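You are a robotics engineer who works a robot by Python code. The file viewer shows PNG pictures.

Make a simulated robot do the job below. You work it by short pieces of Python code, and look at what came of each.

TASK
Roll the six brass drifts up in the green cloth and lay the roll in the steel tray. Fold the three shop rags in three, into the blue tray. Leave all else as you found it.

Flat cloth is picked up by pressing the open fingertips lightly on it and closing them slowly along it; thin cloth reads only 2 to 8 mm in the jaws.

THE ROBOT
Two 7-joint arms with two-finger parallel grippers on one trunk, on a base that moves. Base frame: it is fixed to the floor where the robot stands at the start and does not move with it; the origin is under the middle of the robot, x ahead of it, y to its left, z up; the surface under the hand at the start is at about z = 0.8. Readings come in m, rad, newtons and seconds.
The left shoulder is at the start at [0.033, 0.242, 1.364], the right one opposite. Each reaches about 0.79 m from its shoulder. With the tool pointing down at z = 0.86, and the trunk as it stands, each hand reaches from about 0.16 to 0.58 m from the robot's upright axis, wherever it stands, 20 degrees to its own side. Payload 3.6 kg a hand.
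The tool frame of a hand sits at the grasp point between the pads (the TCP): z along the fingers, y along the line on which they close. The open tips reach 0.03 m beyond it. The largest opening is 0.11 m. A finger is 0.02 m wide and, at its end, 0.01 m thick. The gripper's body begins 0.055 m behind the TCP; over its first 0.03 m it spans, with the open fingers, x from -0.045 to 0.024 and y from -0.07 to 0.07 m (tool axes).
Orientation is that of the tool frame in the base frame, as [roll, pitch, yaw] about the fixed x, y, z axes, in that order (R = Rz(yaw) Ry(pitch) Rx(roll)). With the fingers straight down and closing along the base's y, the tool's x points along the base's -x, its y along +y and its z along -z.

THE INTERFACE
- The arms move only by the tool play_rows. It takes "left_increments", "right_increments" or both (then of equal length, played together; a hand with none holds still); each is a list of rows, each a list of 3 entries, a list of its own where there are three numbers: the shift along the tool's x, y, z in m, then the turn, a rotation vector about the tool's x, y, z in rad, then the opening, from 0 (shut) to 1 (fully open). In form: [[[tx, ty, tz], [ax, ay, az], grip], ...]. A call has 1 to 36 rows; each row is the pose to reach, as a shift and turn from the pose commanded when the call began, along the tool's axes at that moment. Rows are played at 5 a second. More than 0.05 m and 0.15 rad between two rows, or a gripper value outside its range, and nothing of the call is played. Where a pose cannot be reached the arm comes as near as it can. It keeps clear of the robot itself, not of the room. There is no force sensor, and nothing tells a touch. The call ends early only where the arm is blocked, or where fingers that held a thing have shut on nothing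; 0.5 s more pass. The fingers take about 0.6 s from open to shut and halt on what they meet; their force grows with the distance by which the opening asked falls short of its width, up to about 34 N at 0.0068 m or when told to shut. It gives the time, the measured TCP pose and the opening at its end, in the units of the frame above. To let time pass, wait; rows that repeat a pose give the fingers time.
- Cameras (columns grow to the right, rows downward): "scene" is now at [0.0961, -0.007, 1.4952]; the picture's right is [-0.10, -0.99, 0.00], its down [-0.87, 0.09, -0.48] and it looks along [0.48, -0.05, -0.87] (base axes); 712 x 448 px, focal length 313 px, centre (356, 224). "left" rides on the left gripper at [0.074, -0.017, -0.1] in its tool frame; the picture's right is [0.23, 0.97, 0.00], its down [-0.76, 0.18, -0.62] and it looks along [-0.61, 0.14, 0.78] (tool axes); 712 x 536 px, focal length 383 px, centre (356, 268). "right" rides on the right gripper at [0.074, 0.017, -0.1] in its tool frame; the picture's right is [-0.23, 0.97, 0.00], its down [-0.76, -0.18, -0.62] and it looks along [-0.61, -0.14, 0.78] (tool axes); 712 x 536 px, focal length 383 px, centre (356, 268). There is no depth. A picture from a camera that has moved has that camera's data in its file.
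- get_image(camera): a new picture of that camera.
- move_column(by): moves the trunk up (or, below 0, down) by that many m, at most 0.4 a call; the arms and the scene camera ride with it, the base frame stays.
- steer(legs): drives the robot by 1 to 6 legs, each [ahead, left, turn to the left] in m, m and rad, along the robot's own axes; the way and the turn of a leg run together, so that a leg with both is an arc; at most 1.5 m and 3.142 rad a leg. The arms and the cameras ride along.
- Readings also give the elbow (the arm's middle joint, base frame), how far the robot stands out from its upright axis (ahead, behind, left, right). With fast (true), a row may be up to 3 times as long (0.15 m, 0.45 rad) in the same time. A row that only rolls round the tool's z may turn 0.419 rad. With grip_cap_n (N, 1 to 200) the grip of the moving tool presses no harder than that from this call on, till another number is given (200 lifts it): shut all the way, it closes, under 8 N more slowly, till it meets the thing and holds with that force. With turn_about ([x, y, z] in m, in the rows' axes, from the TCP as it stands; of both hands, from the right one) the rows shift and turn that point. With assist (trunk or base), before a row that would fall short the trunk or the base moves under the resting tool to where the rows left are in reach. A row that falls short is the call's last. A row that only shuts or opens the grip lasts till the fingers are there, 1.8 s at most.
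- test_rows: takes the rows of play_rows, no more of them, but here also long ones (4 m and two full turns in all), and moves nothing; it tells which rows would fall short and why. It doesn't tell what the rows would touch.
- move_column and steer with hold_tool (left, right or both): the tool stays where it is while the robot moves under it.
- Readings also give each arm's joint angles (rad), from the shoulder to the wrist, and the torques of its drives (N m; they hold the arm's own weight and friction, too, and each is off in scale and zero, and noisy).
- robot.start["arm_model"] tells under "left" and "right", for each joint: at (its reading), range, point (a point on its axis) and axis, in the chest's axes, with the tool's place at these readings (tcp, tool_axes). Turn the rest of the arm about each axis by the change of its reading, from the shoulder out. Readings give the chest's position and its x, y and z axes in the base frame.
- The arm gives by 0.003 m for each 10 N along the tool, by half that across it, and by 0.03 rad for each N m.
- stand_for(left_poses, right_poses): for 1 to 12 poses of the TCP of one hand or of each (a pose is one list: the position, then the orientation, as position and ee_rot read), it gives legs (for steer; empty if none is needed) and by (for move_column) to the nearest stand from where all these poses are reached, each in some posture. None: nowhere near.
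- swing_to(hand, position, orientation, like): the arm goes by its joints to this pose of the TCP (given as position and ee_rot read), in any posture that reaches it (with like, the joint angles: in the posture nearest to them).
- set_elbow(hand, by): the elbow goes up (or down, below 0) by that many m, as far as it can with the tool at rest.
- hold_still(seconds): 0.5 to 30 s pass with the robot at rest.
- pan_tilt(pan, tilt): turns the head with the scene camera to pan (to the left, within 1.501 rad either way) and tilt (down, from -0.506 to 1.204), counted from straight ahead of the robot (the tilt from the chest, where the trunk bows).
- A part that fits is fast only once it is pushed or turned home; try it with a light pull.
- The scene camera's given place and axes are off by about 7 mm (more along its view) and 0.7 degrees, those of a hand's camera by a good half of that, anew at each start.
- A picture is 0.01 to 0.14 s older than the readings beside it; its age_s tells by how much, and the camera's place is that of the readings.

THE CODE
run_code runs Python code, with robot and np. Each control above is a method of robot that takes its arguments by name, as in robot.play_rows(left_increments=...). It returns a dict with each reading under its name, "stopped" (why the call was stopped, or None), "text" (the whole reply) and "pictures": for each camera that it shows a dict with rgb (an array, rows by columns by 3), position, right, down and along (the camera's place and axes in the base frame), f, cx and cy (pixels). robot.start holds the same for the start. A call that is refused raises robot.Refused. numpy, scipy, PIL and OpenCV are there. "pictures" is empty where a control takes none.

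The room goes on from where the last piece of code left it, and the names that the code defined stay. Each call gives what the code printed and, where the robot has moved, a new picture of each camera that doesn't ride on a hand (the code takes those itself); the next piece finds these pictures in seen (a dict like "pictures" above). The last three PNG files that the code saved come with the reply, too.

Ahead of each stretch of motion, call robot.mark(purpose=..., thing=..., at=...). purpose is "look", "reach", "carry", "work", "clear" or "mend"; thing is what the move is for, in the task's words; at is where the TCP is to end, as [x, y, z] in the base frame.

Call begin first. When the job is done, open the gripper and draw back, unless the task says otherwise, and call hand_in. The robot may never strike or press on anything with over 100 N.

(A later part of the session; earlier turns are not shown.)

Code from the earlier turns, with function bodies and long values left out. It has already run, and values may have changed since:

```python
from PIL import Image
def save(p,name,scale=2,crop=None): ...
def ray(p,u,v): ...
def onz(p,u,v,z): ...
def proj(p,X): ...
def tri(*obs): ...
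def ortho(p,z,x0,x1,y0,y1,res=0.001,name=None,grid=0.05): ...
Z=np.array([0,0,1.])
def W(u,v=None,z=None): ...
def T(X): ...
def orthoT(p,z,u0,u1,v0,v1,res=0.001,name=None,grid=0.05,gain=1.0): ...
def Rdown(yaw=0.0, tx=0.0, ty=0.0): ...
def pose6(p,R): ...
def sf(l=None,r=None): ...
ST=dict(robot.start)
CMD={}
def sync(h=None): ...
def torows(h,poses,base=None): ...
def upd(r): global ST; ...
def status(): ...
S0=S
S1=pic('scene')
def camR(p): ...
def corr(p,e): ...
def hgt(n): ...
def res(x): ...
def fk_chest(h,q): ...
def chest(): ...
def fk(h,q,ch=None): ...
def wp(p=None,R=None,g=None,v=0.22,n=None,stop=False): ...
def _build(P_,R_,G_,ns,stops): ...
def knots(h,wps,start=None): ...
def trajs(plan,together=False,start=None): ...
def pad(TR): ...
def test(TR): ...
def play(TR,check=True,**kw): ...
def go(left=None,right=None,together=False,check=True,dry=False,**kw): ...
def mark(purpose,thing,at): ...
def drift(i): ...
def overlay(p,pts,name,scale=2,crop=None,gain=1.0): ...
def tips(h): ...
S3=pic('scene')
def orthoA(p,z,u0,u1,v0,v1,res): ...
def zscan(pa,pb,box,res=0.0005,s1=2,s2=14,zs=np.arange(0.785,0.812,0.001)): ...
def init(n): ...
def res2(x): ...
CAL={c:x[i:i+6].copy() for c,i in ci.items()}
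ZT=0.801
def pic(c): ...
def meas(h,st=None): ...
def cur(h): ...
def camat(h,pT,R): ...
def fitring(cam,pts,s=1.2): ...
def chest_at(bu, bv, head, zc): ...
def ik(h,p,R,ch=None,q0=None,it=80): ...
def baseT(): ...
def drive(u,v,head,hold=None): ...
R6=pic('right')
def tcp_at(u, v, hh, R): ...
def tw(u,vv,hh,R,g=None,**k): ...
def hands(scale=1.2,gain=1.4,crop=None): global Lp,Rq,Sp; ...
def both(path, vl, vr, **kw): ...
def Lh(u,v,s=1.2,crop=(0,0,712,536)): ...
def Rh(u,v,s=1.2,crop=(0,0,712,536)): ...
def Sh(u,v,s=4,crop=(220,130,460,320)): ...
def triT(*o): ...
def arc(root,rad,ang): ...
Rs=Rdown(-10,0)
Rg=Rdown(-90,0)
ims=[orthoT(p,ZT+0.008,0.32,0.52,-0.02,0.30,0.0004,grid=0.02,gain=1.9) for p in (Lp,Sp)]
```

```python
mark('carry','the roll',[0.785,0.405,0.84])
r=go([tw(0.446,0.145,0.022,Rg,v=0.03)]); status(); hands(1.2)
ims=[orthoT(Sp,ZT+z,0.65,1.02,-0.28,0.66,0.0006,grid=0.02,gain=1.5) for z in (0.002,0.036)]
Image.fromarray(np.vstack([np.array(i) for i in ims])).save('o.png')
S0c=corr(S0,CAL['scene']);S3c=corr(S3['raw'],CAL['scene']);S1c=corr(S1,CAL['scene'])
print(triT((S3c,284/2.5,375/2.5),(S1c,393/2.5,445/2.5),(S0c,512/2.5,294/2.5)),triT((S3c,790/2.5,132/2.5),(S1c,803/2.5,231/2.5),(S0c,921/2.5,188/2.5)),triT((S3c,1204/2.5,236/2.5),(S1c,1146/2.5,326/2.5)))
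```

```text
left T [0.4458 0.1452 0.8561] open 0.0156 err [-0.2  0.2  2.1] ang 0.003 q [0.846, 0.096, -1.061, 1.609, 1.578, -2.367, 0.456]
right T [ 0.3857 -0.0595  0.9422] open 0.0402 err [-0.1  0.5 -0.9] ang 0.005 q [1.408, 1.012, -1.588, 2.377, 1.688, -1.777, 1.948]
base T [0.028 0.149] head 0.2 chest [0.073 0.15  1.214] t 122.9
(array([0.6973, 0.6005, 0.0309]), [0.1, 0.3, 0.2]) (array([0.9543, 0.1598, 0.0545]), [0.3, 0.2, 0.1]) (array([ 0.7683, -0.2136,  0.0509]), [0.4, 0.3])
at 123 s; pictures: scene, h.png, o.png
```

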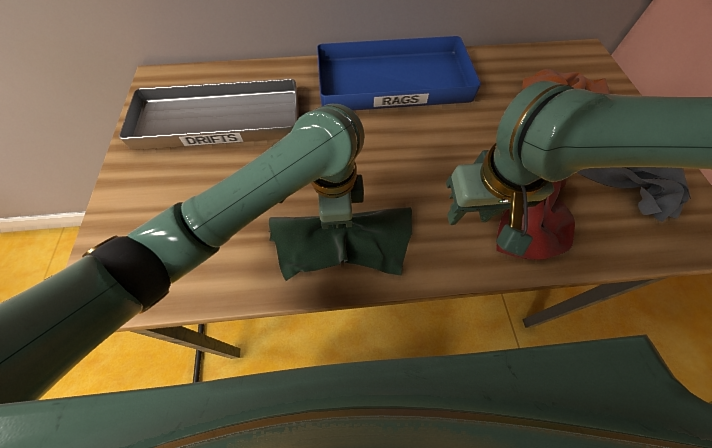

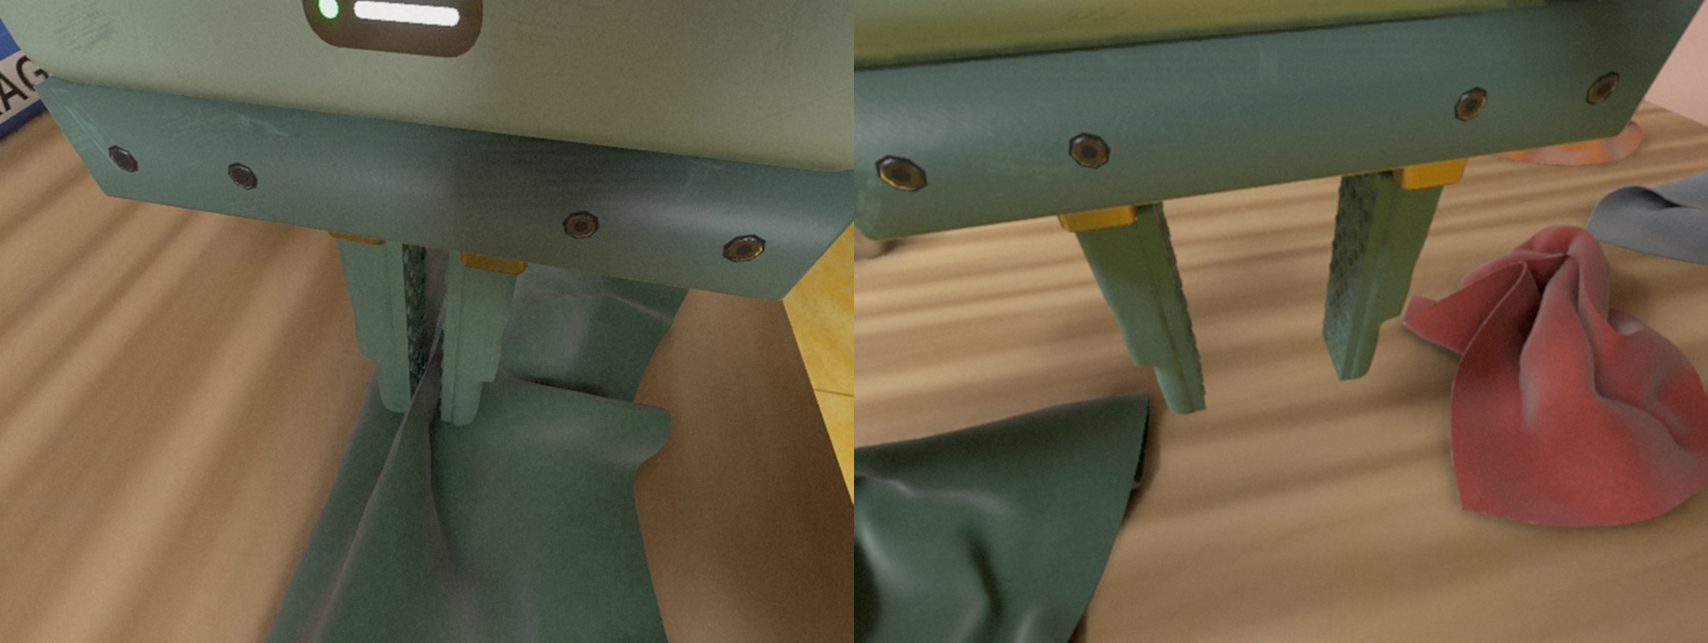

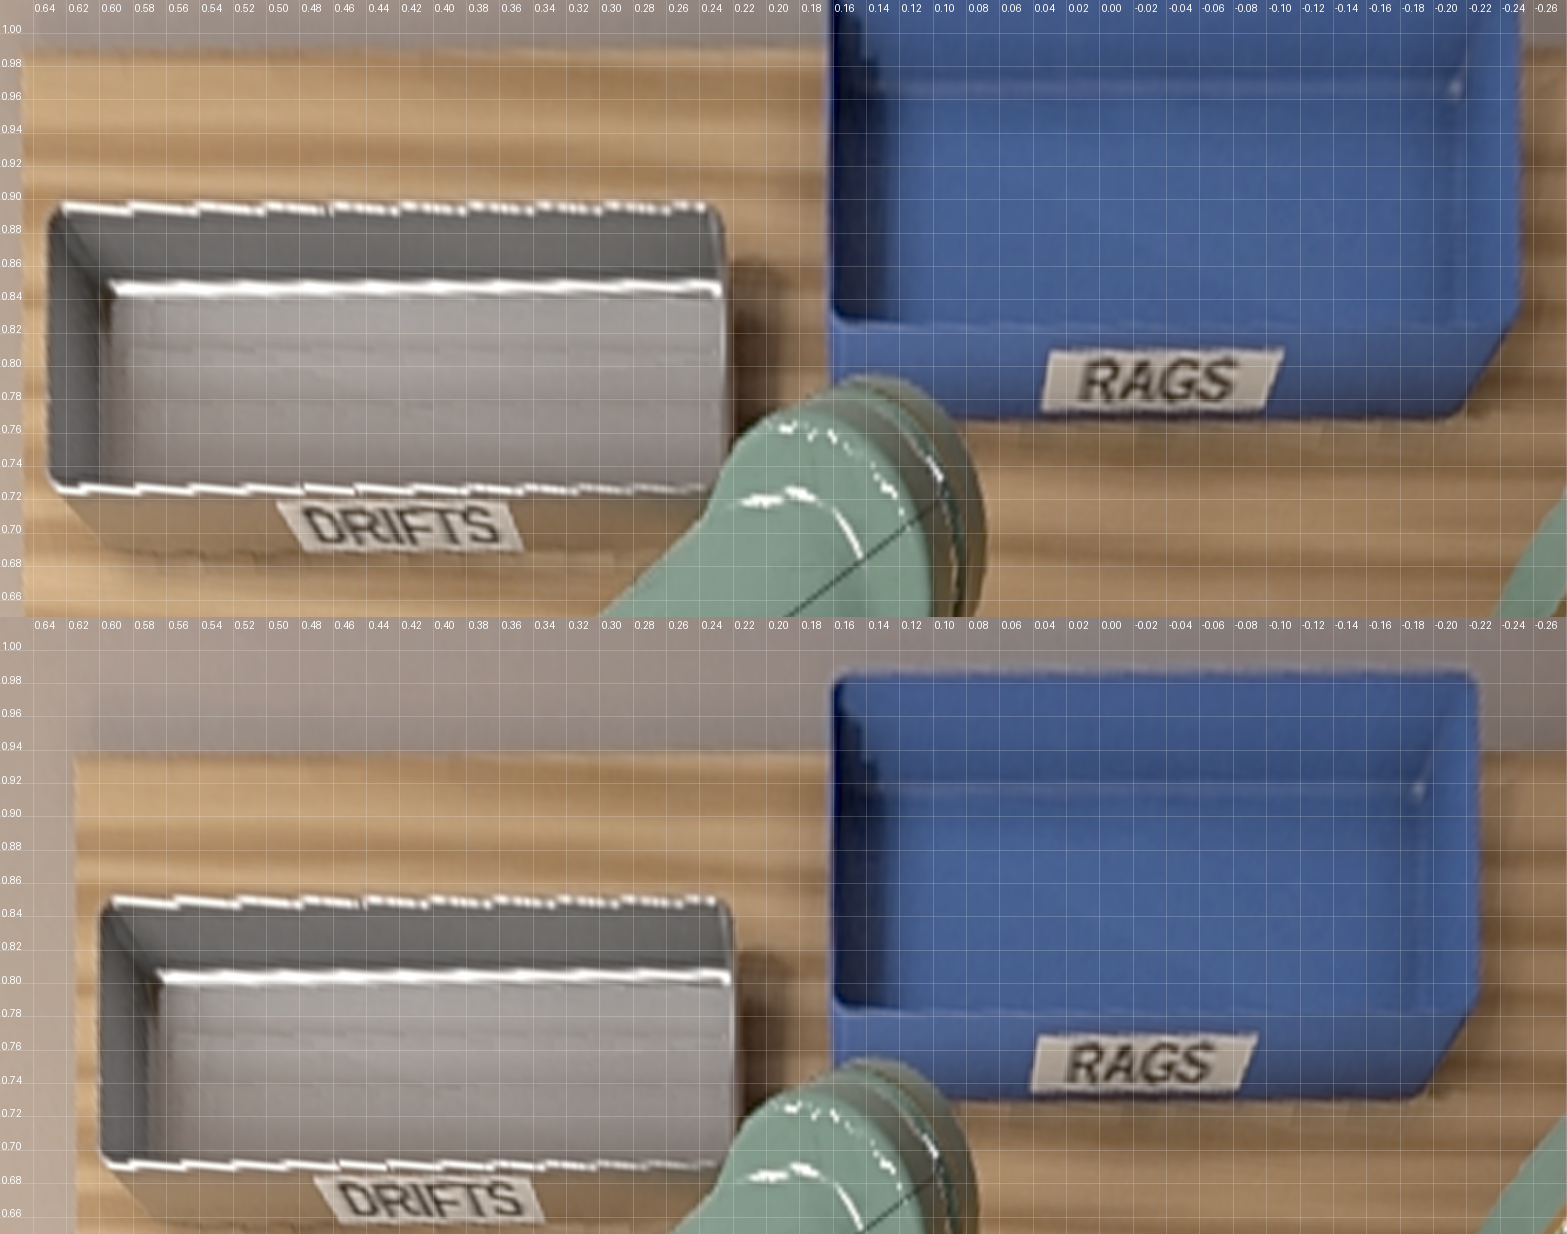

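```python
overlay(Lp,[],None,3.5,crop=(120,0,560,380),gain=1.9).rotate(180).save('l.png')
overlay(Sp,[],'s.png',6,crop=(250,180,440,300),gain=1.9)
print(ST['left_joint torques'])
def grav_force(h):
    q=ST[h+'_joint angles']; p,R,pts,axs=fk(h,q); return np.cross(axs,p-pts)@Z
print(grav_force('left').round(2))
```

```text
[12.42, -3.79, 4.72, 4.31, -0.12, 0.01, -0.09]
[ 0.35 -0.18  0.19  0.22 -0.    0.    0.  ]
at 123 s; pictures: l.png, s.png
```

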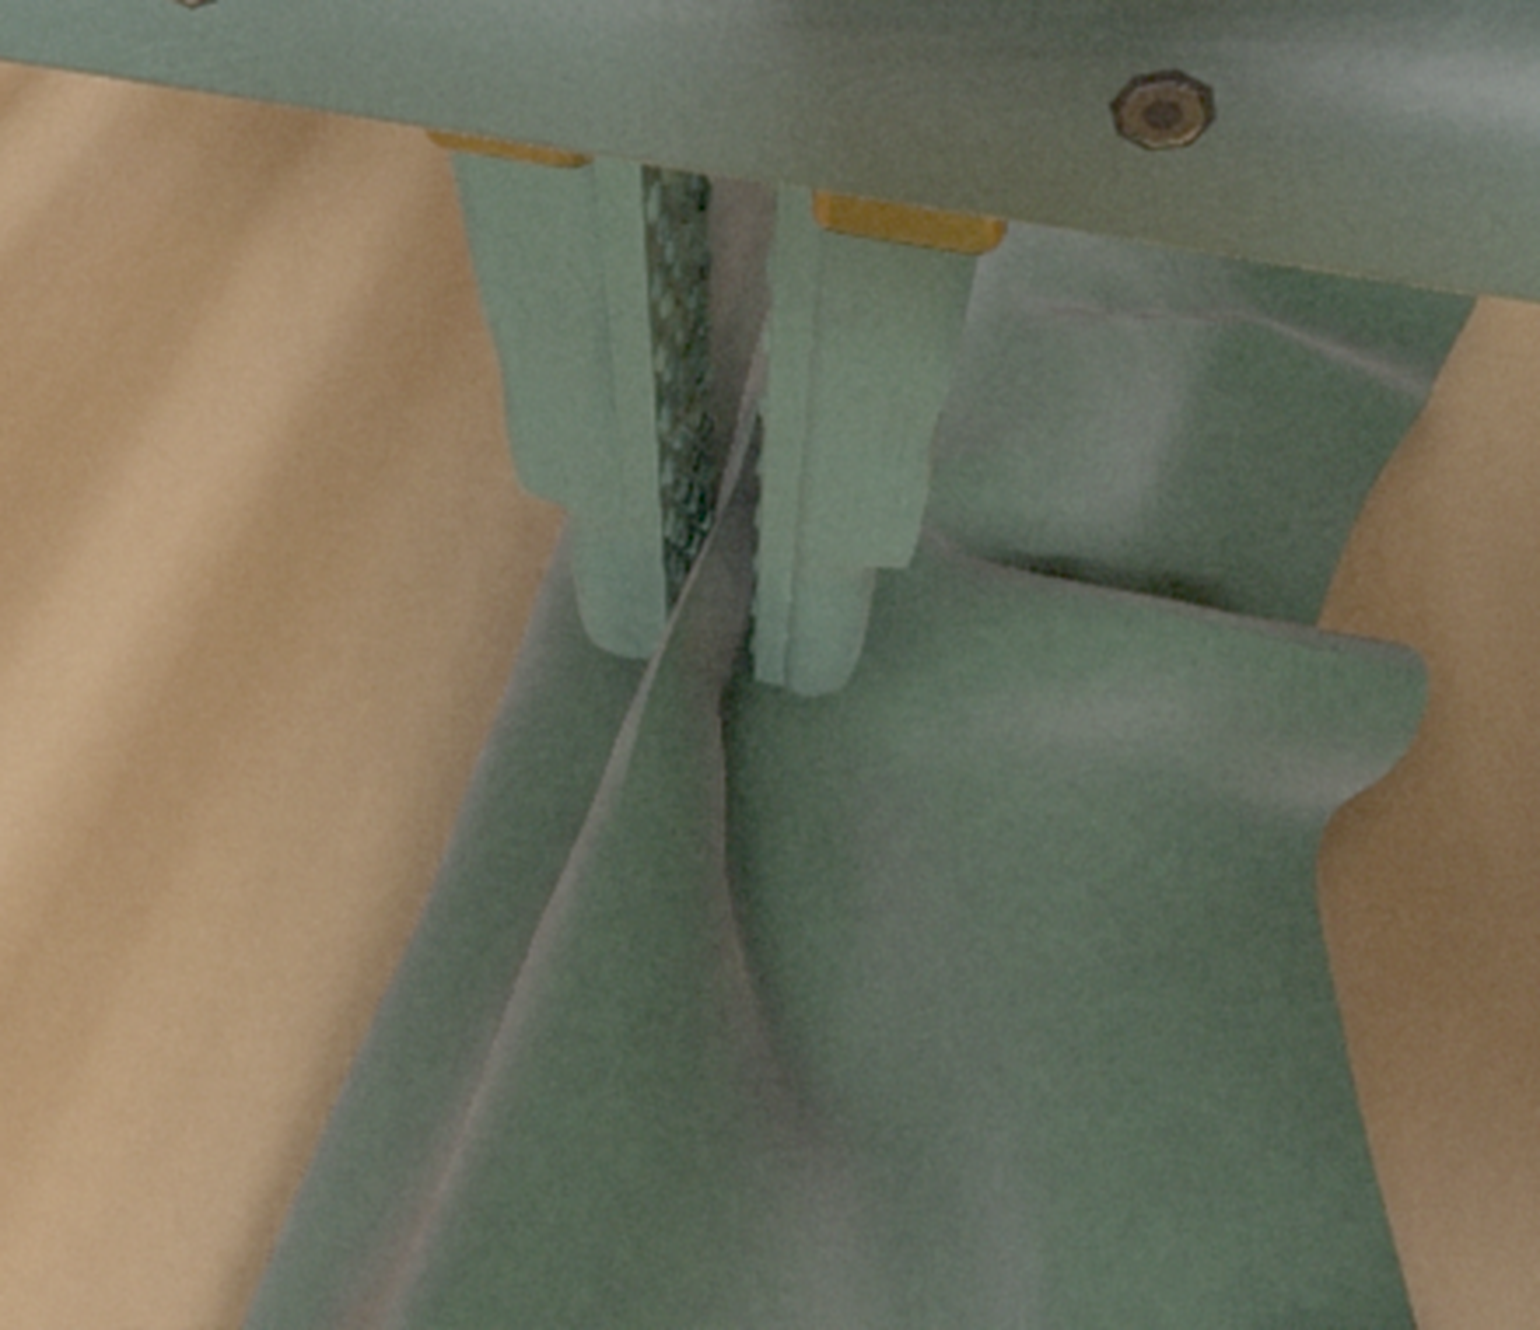

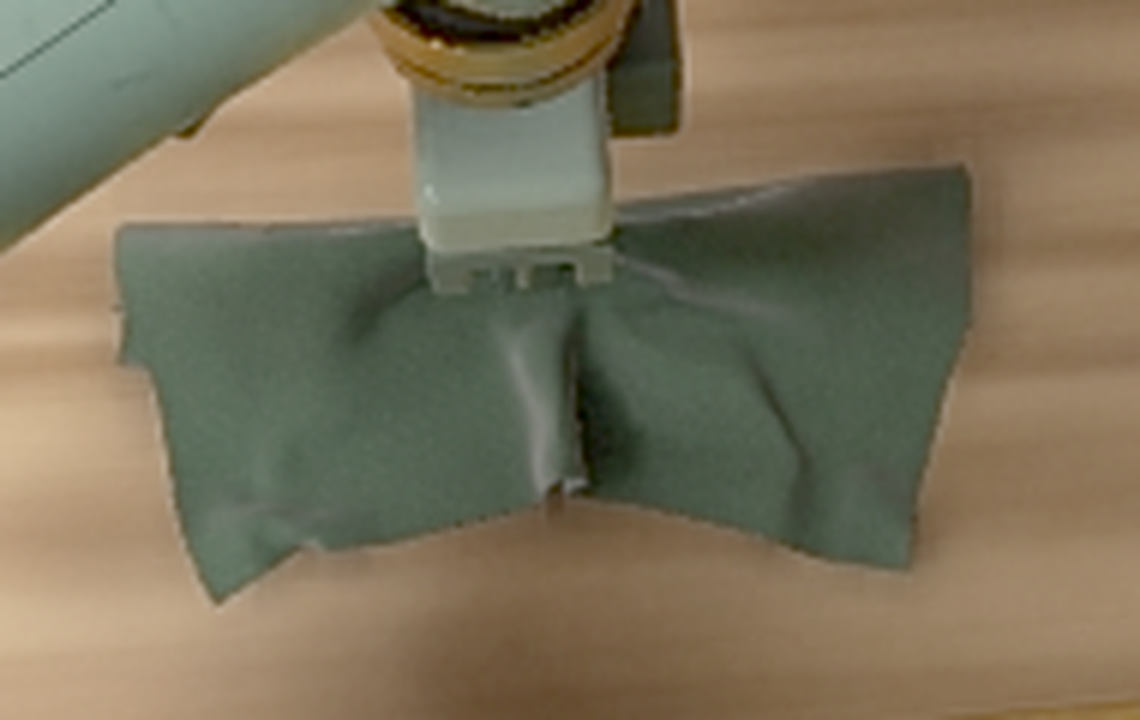

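```python
mark('mend','the roll',tcp_at(0.445,0.26,0.06,Rg))
Lw=[tw(0.446,0.145,0.027,Rg,0.04,n=3),tw(0.446,0.16,0.055,Rg,0.06,v=0.08),tw(0.444,0.262,0.06,Rg,0.075)]
Rw=[tw(0.444,0.015,0.075,Rdown(90,0),0.075)]
r=go(Lw,Rw); status(); hands(1.2)
orthoT(Sp,ZT+0.008,0.29,0.55,-0.04,0.32,0.0003,'o.png',grid=0.02,gain=1.9)
for uv in [(535,45),(547,222),(540,140),(590,258),(548,10)]:
    print([T(onz(R6,uv[0]/1.2,uv[1]/1.2,z))[:2].round(3)-[0.114,0.255] for z in (0.05,0.2)])
print(T(onz(S3c,594/2.5,916/2.5,0)),T(onz(S3c,1318/2.5,838/2.5,0)))
```

```text
left T [0.4438 0.2622 0.8914] open 0.0749 err [-0.2  0.2 -0.6] ang 0.004 q [0.853, 0.44, -0.967, 1.911, 1.845, -2.464, 0.494]
right T [0.4439 0.0154 0.9059] open 0.0753 err [-0.1  0.4 -1.1] ang 0.004 q [1.339, 0.66, -1.529, 1.963, 1.82, -1.838, 0.323]
base T [0.028 0.149] head 0.2 chest [0.074 0.15  1.214] t 126.8
[array([ 0.039, -0.224]), array([ 0.042, -0.259])]
[array([0.266, 0.057]), array([ 0.234, -0.021])]
[array([ 0.15 , -0.092]), array([ 0.136, -0.147])]
[array([0.266, 0.209]), array([0.234, 0.108])]
[array([-0.012, -0.245]), array([-0.001, -0.277])]
[0.33154916 0.58290491 0.        ] [ 0.3342564  -0.58729623  0.        ]
at 127 s; pictures: scene, h.png, o.png
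```

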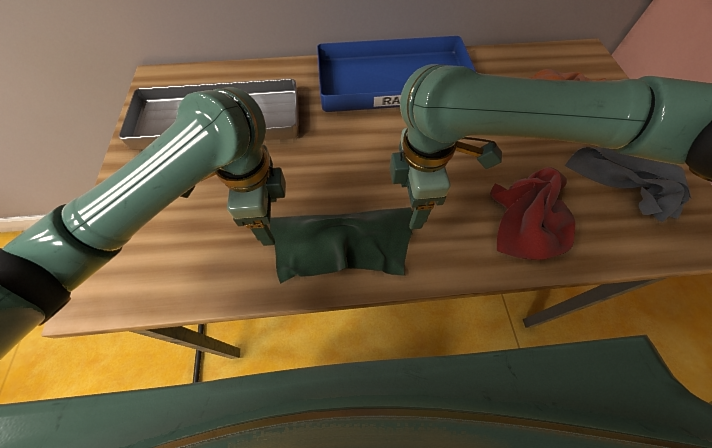

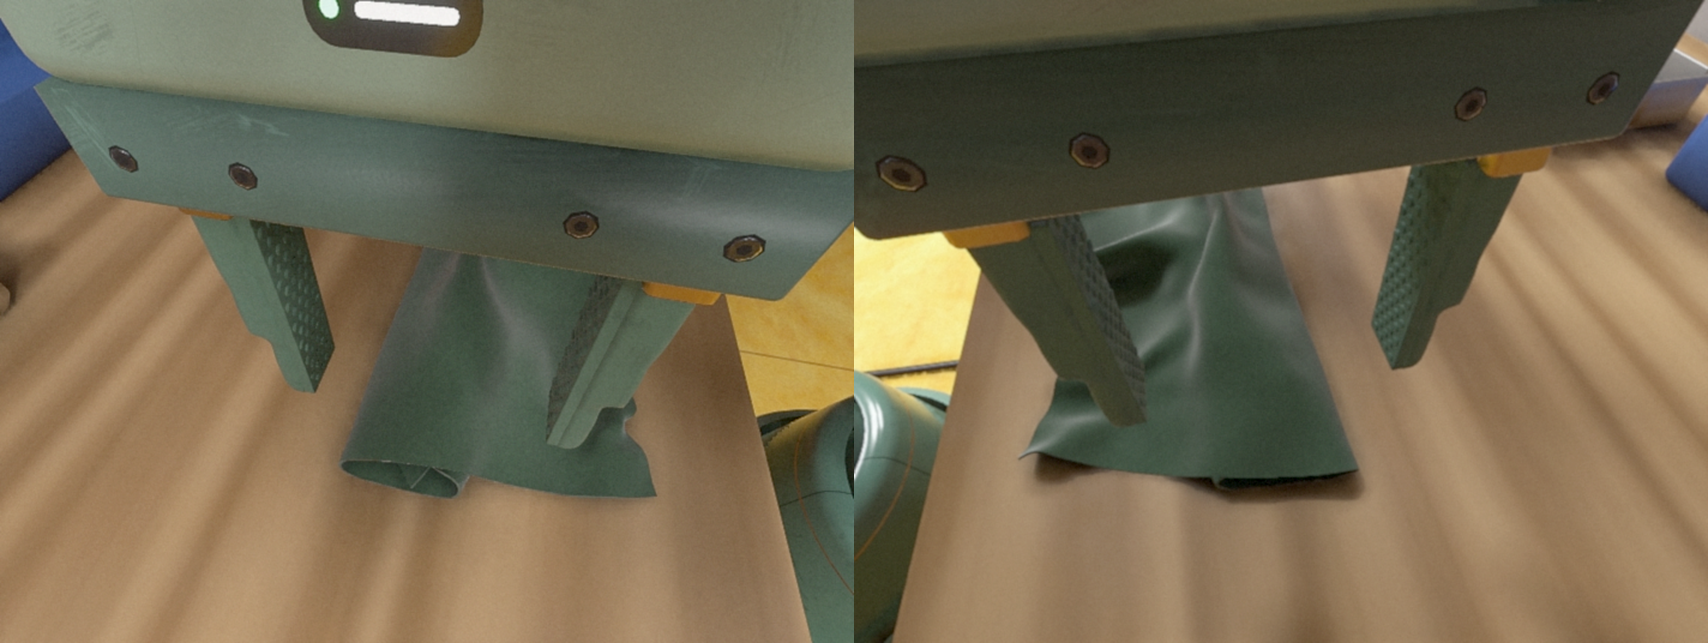

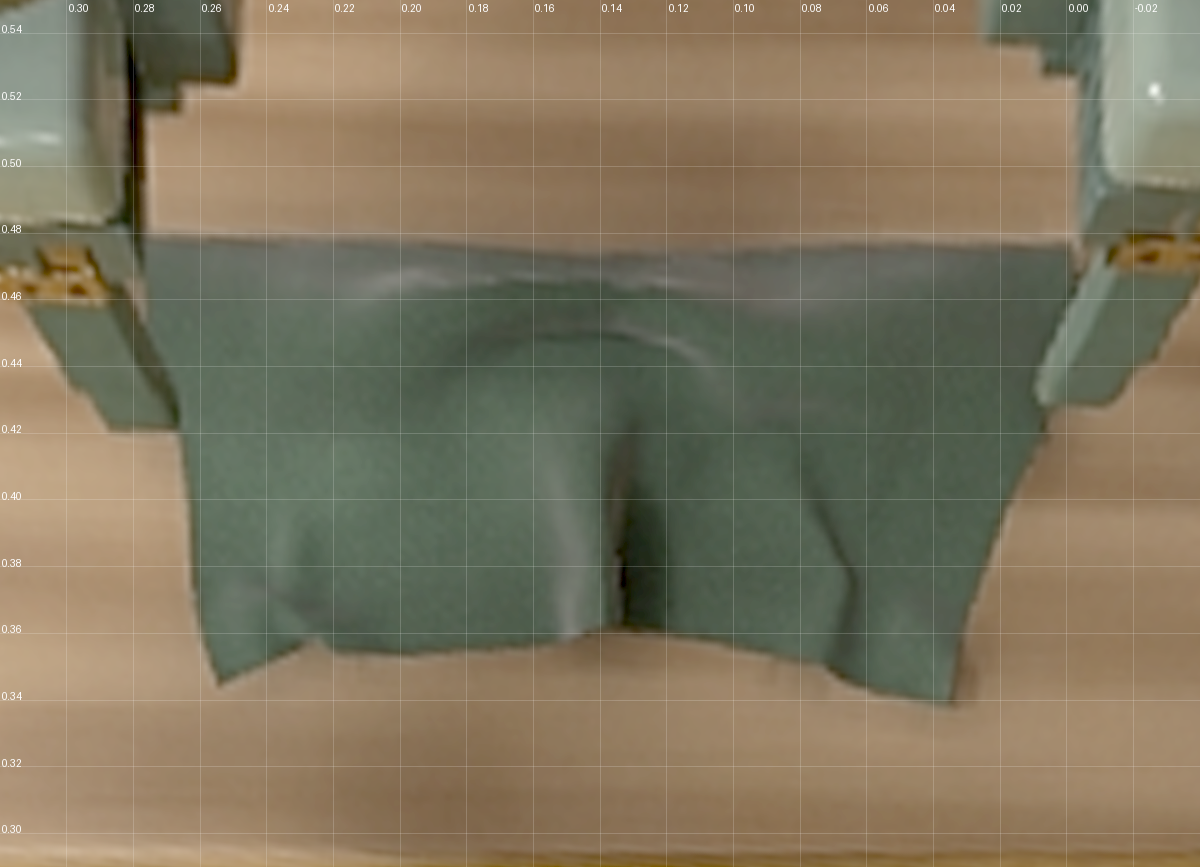

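```python
RgL=Rdown(-90,0);RgR=Rdown(90,0)
mark('reach','the roll',tcp_at(0.451,0.26,0.002,RgL))
Lw=[tw(0.452,0.262,0.014,RgL,v=0.1),tw(0.452,0.262,0.001,RgL,v=0.03),wp(n=1)]
Rw=[tw(0.449,0.018,0.014,RgR,v=0.1),tw(0.449,0.018,0.0015,RgR,v=0.03),wp(n=1)]
r=go(Lw,Rw,together=True); status()
Lw=[tw(0.451,0.260,0.0007,RgL,0.04,n=4),tw(0.450,0.255,0.0007,RgL,0.006,n=5),wp(g=0,n=1),wp(n=2)]
Rw=[tw(0.449,0.020,0.0012,RgR,0.04,n=4),tw(0.449,0.026,0.0012,RgR,0.006,n=5),wp(g=0,n=1),wp(n=2)]
r=go(Lw,Rw,together=True); status(); hands(1.2)
orthoT(Sp,ZT+0.008,0.29,0.55,-0.04,0.32,0.0003,'o.png',grid=0.02,gain=1.9)
```

```text
left T [0.4522 0.262  0.833 ] open 0.0749 err [ 0.2 -0.   0. ] ang 0.005 q [0.693, 0.365, -0.881, 1.773, 1.55, -2.334, 0.229]
right T [0.4491 0.0182 0.8334] open 0.0753 err [ 0.1  0.2 -0.1] ang 0.004 q [1.183, 0.606, -1.543, 1.813, 1.616, -1.71, 0.194]
base T [0.028 0.149] head 0.2 chest [0.073 0.15  1.214] t 128.7
left T [0.4496 0.2552 0.8326] open 0.0062 err [-0.4  0.2 -0.1] ang 0.002 q [0.695, 0.353, -0.895, 1.775, 1.541, -2.334, 0.244]
right T [0.4492 0.026  0.8338] open 0.0066 err [ 0.2 -0.   0.6] ang 0.006 q [1.183, 0.586, -1.545, 1.808, 1.611, -1.71, 0.204]
base T [0.028 0.149] head 0.2 chest [0.073 0.15  1.214] t 137.3
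at 137 s; pictures: scene, h.png, o.png
```

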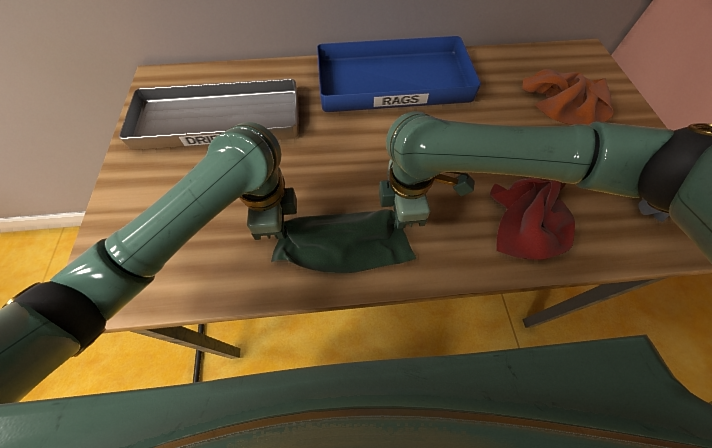

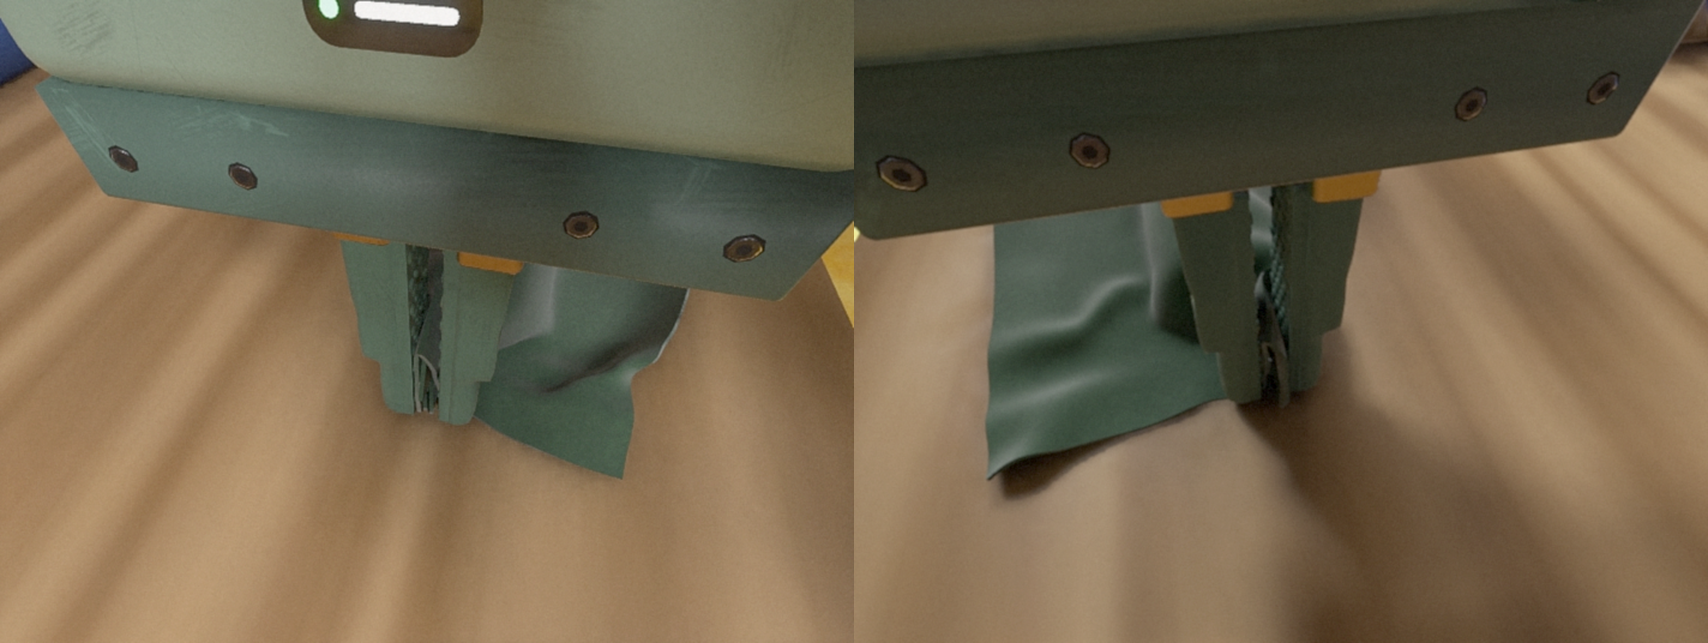

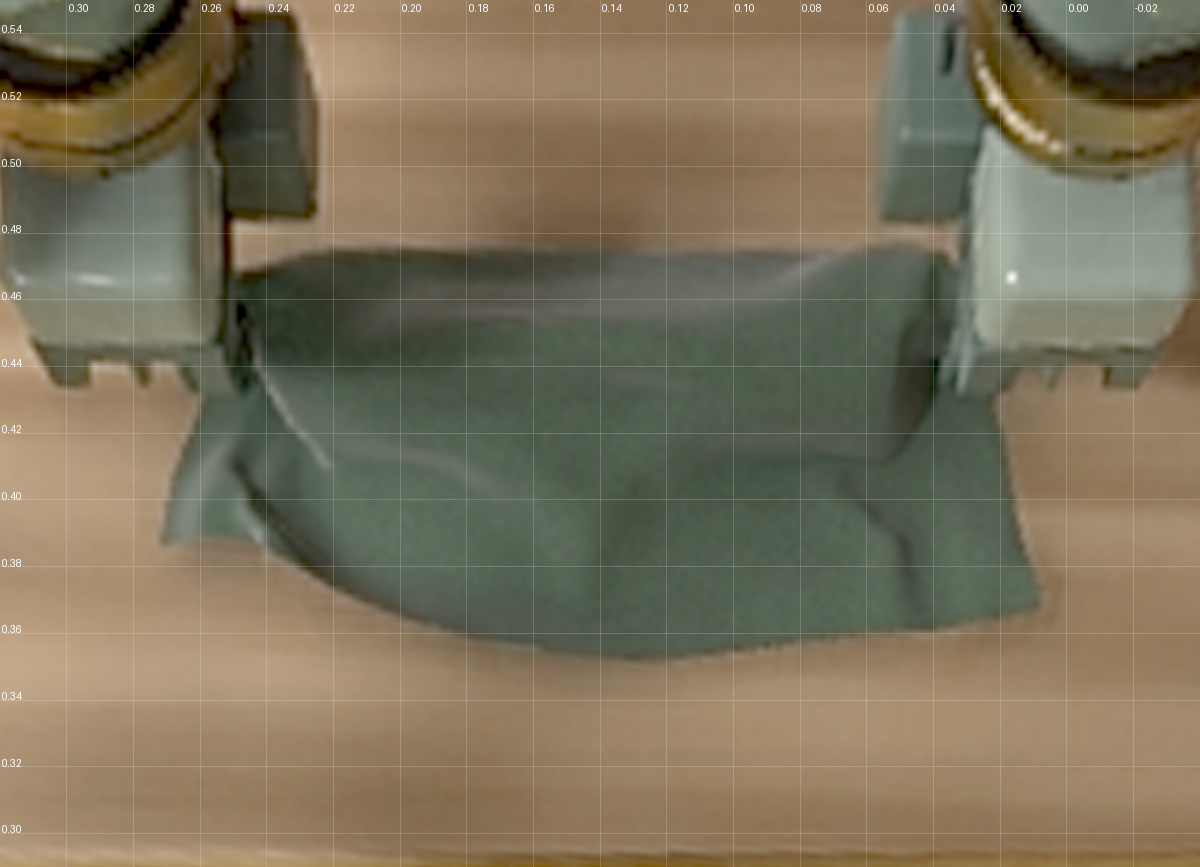

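```python
mark('carry','the roll',[0.76,0.50,0.84])
def two(u,vc,hh,t=0,half=0.113,**k):
    return tw(u+0.0005,vc+half,hh,Rdown(-90,t),**k),tw(u-0.0005,vc-half,hh,Rdown(90,t),**k)
def go2(seq,**kw): return go([s[0] for s in seq],[s[1] for s in seq],together=True,**kw)
r=go2([two(0.4495,0.1405,0.04,v=0.04)]); status(); print(ST['left_joint torques'],ST['right_joint torques']); hands(1.2)
overlay(Sp,[],'s.png',5,crop=(230,160,460,300),gain=1.9)
```

```text
left T [0.4503 0.2541 0.8721] open 0.0059 err [0.3 0.6 0.1] ang 0.001 q [0.803, 0.391, -0.944, 1.848, 1.737, -2.431, 0.414]
right T [0.4495 0.0281 0.8704] open 0.0062 err [ 0.5  0.6 -1.6] ang 0.004 q [1.264, 0.602, -1.539, 1.876, 1.714, -1.777, 0.272]
base T [0.028 0.149] head 0.2 chest [0.074 0.15  1.214] t 138.7
[12.63, -1.0, 5.78, 4.66, -0.15, -0.12, -0.15] [14.53, 0.7, 7.4, 2.07, -0.05, -0.29, -0.03]
at 139 s; pictures: scene, h.png, s.png
```

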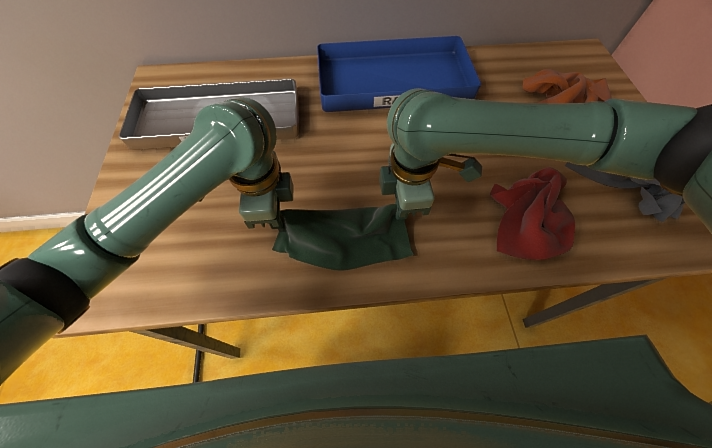

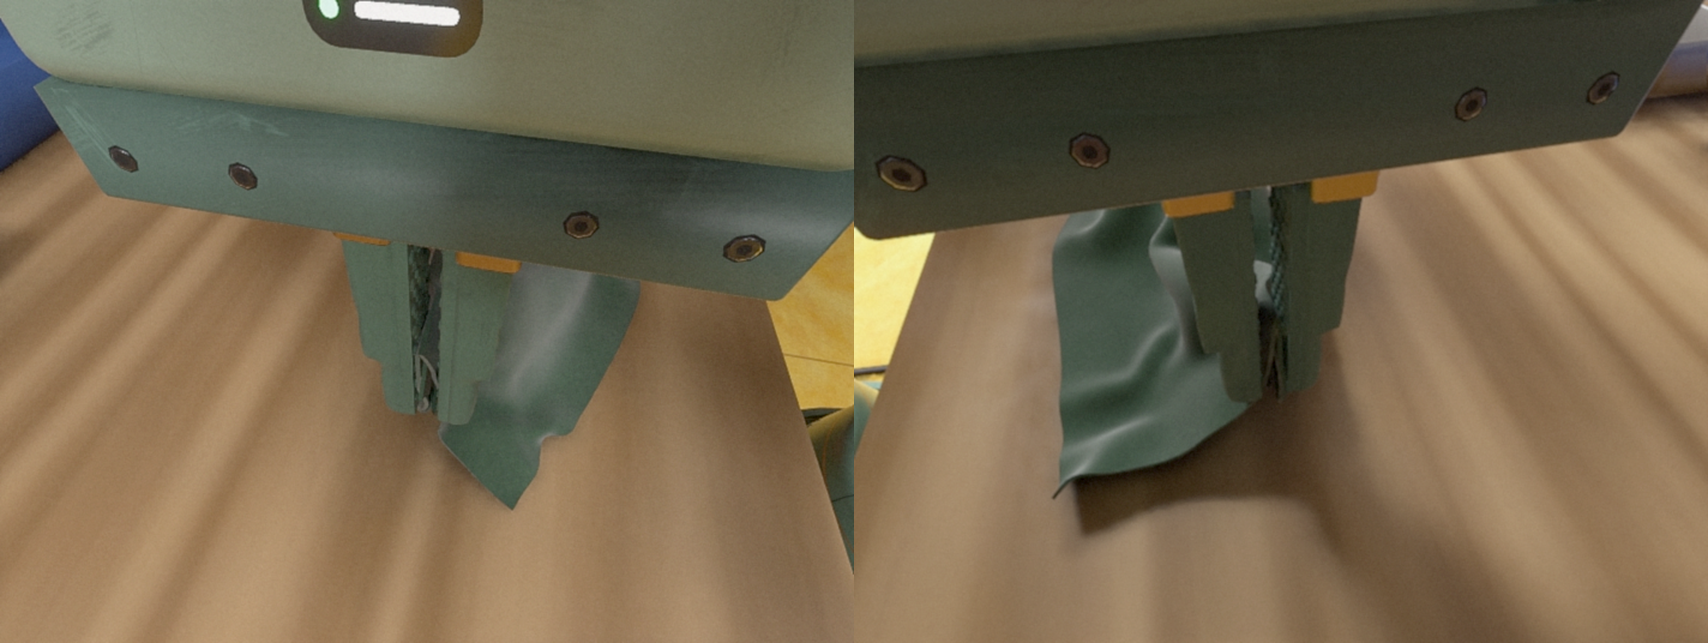

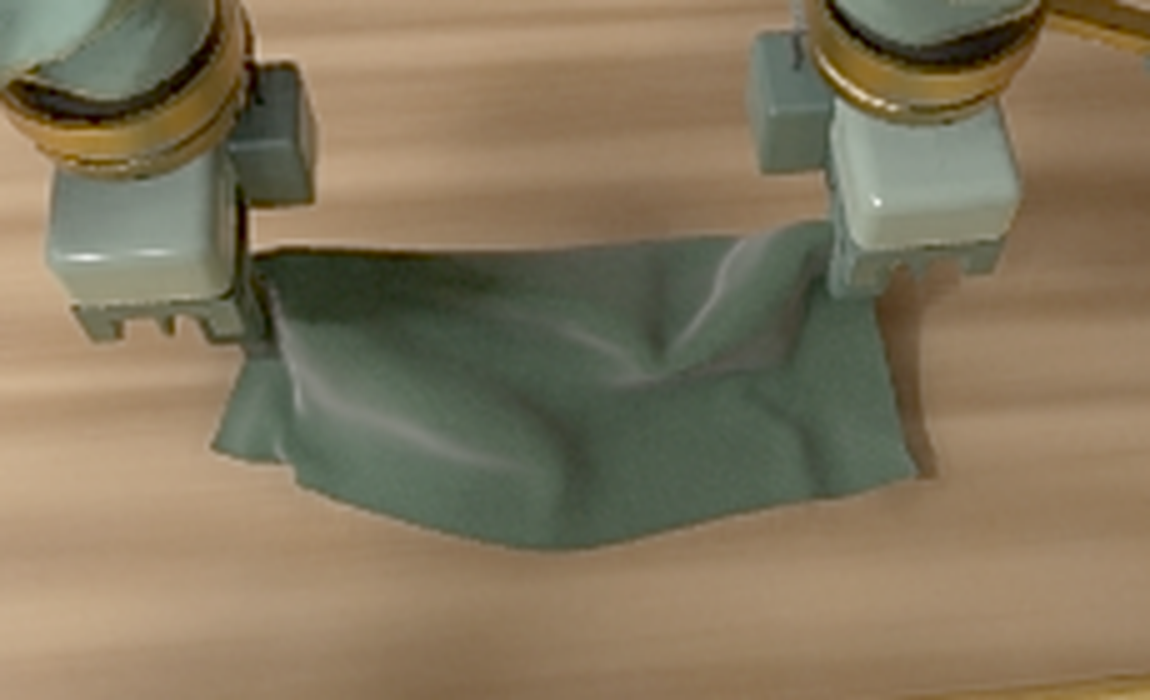

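```python
r=go2([two(0.47,0.145,0.07,v=0.05),two(0.52,0.16,0.10,t=-8,v=0.08)]); status(); print(ST['left_joint torques'],ST['right_joint torques']); hands(1.2)
overlay(Sp,[],'s.png',5,crop=(220,120,450,260),gain=1.9)
```

```text
left T [0.5173 0.2727 0.9309] open 0.0031 err [ 1.  -0.3 -0.8] ang 0.003 q [0.974, 0.412, -0.911, 1.782, 1.733, -2.395, 0.309]
right T [0.5163 0.0474 0.9307] open 0.0027 err [ 0.9  0.4 -1. ] ang 0.006 q [1.396, 0.52, -1.484, 1.765, 1.745, -1.824, 0.243]
base T [0.028 0.149] head 0.2 chest [0.074 0.15  1.214] t 140.8
[15.39, 0.37, 7.17, 5.61, -0.45, -0.11, -0.11] [16.01, 0.9, 7.2, 1.55, -0.26, -0.25, 0.13]
at 141 s; pictures: scene, h.png, s.png
```

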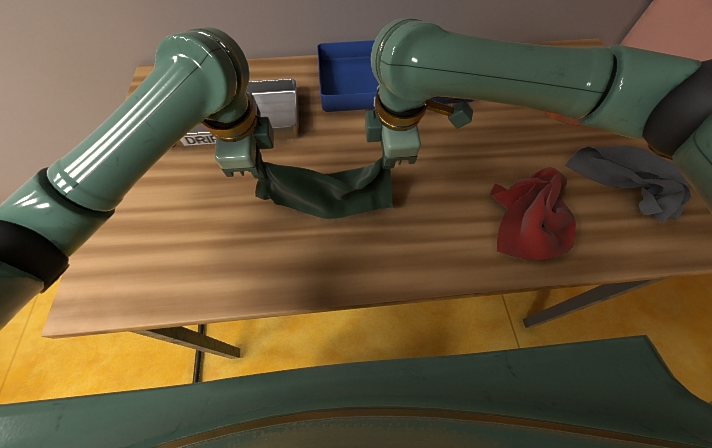

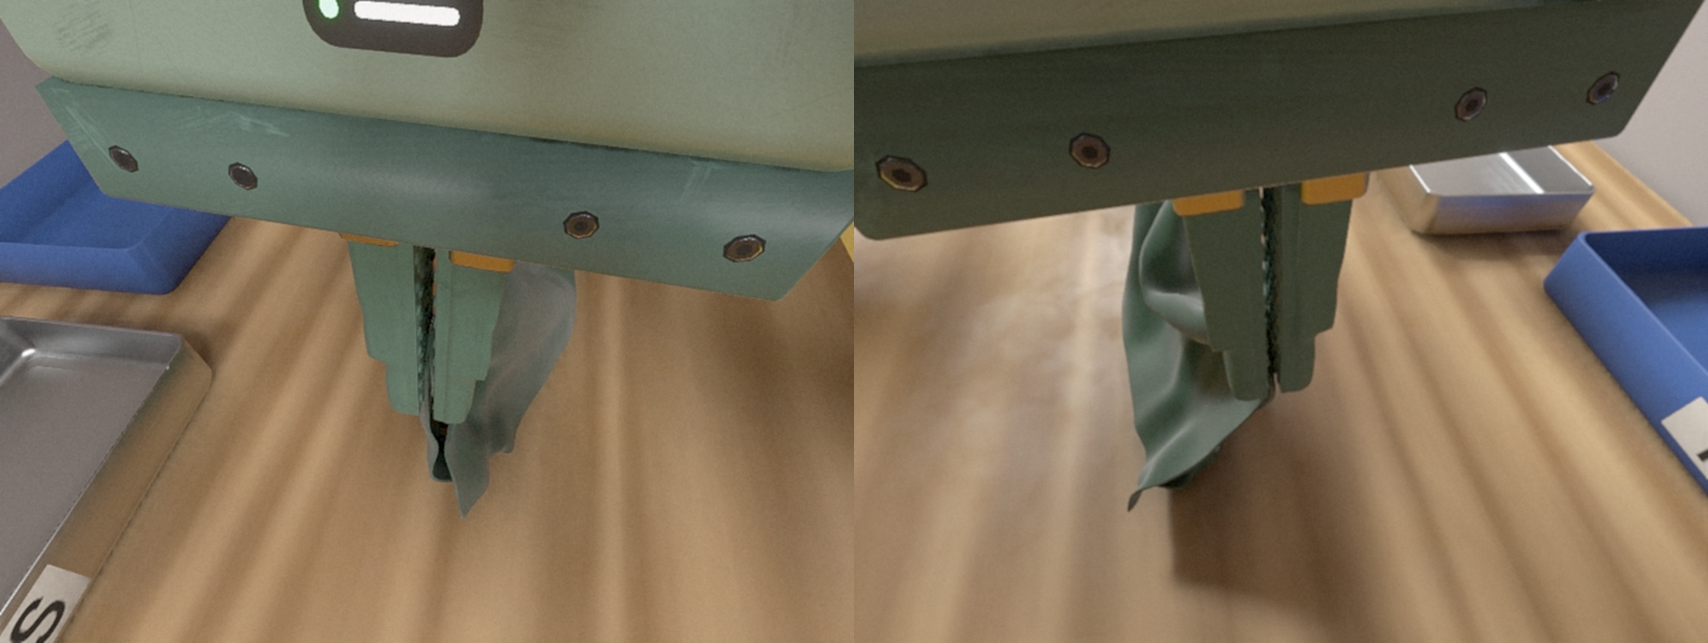

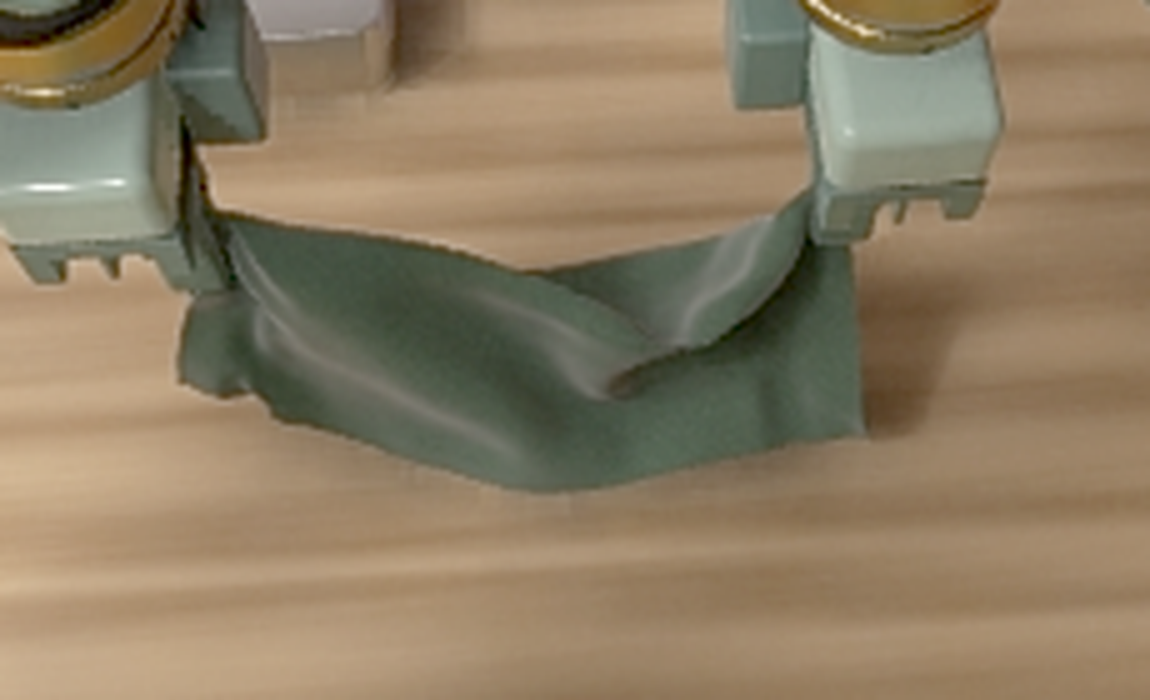

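```python
hands(1.2)
a=overlay(Lp,[],None,4,crop=(220,80,420,340),gain=2.2).rotate(180);b=overlay(Rq,[],None,4,crop=(310,80,510,340),gain=2.2).rotate(180)
Image.fromarray(np.hstack([np.array(a),np.array(b)])).save('h.png')
def Sh2(u,v): return Sh(u,v,5,(220,120,450,260))
print('tail corner R',triT(Rh(1128,511),Sh2(866,436)),'tail corner L',triT(Lh(463,519),Sh2(185,385)))
print('tail mid',T(onz(*Sh2(550,492),ZT)), 'front bottom',[T(onz(*Sh2(600,262),ZT+z)).round(3) for z in (0.01,0.03,0.05)])
status()
```

```text
tail corner R (array([0.4698, 0.0371, 0.0267]), [0.2, 0.0]) tail corner L (array([0.5117, 0.2951, 0.0377]), [1.8, 0.4])
tail mid [0.4719301  0.16065369 0.801     ] front bottom [array([0.576, 0.133, 0.811]), array([0.56 , 0.133, 0.831]), array([0.545, 0.133, 0.851])]
left T [0.5173 0.2727 0.9309] open 0.0031 err [ 1.  -0.3 -0.8] ang 0.003 q [0.974, 0.412, -0.911, 1.782, 1.733, -2.395, 0.309]
right T [0.5163 0.0474 0.9307] open 0.0027 err [ 0.9  0.4 -1. ] ang 0.006 q [1.396, 0.52, -1.484, 1.765, 1.745, -1.824, 0.243]
base T [0.028 0.149] head 0.2 chest [0.074 0.15  1.214] t 140.8
at 141 s; pictures: h.png
```

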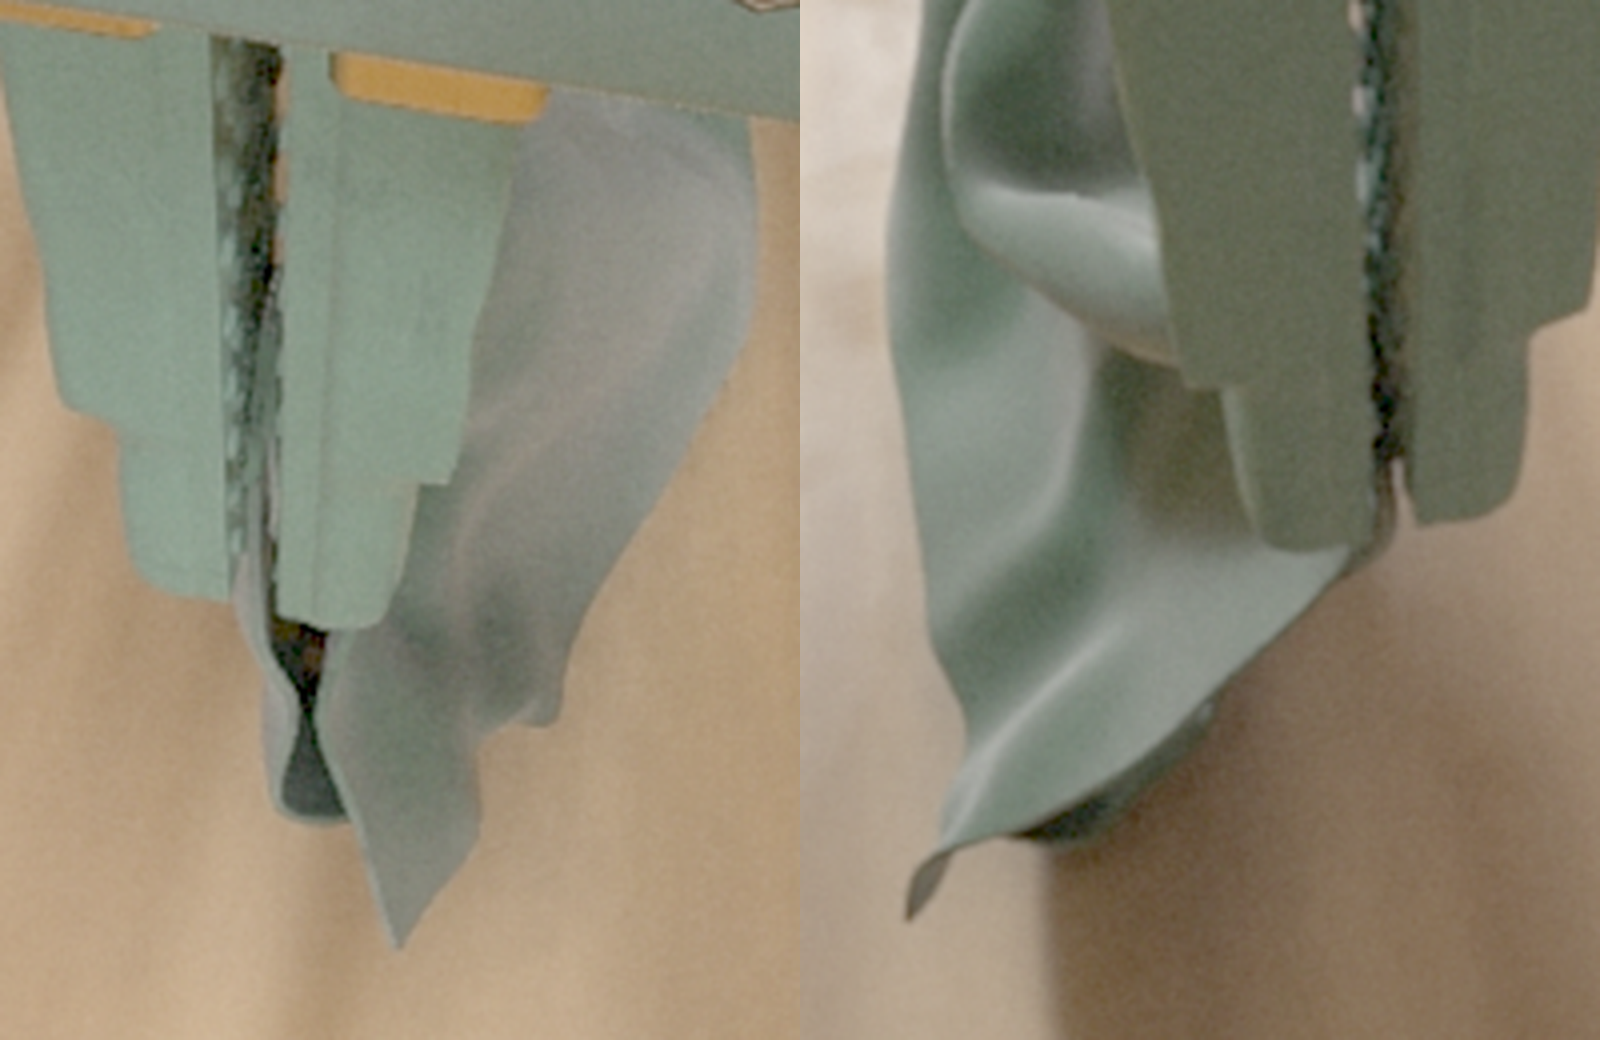

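```python
def keepgrip_sync():
    sync()
Lold,Rold=Lp,Rq
r=drive(0.135,0.268,0.2); print(r.get('cut short')); status(); hands(1.2)
a=[overlay(p,[],None,2.5,crop=c,gain=2.2).rotate(180) for p,c in ((Lold,(220,80,420,340)),(Lp,(220,80,420,340)),(Rold,(310,80,510,340)),(Rq,(310,80,510,340)))]
Image.fromarray(np.hstack([np.array(i) for i in a])).save('h.png')
overlay(Sp,[],'s.png',4,crop=(160,90,460,260),gain=1.9)
```

```text
None
left T [0.6269 0.3935 0.93  ] open 0.0031 err [0. 0. 0.] ang 0.0 q [0.972, 0.414, -0.911, 1.784, 1.733, -2.395, 0.309]
right T [0.6262 0.1673 0.9305] open 0.0027 err [0. 0. 0.] ang 0.0 q [1.396, 0.522, -1.484, 1.765, 1.747, -1.824, 0.244]
base T [0.135 0.274] head 0.2 chest [0.185 0.27  1.213] t 143.8
at 144 s; pictures: scene, h.png, s.png
```

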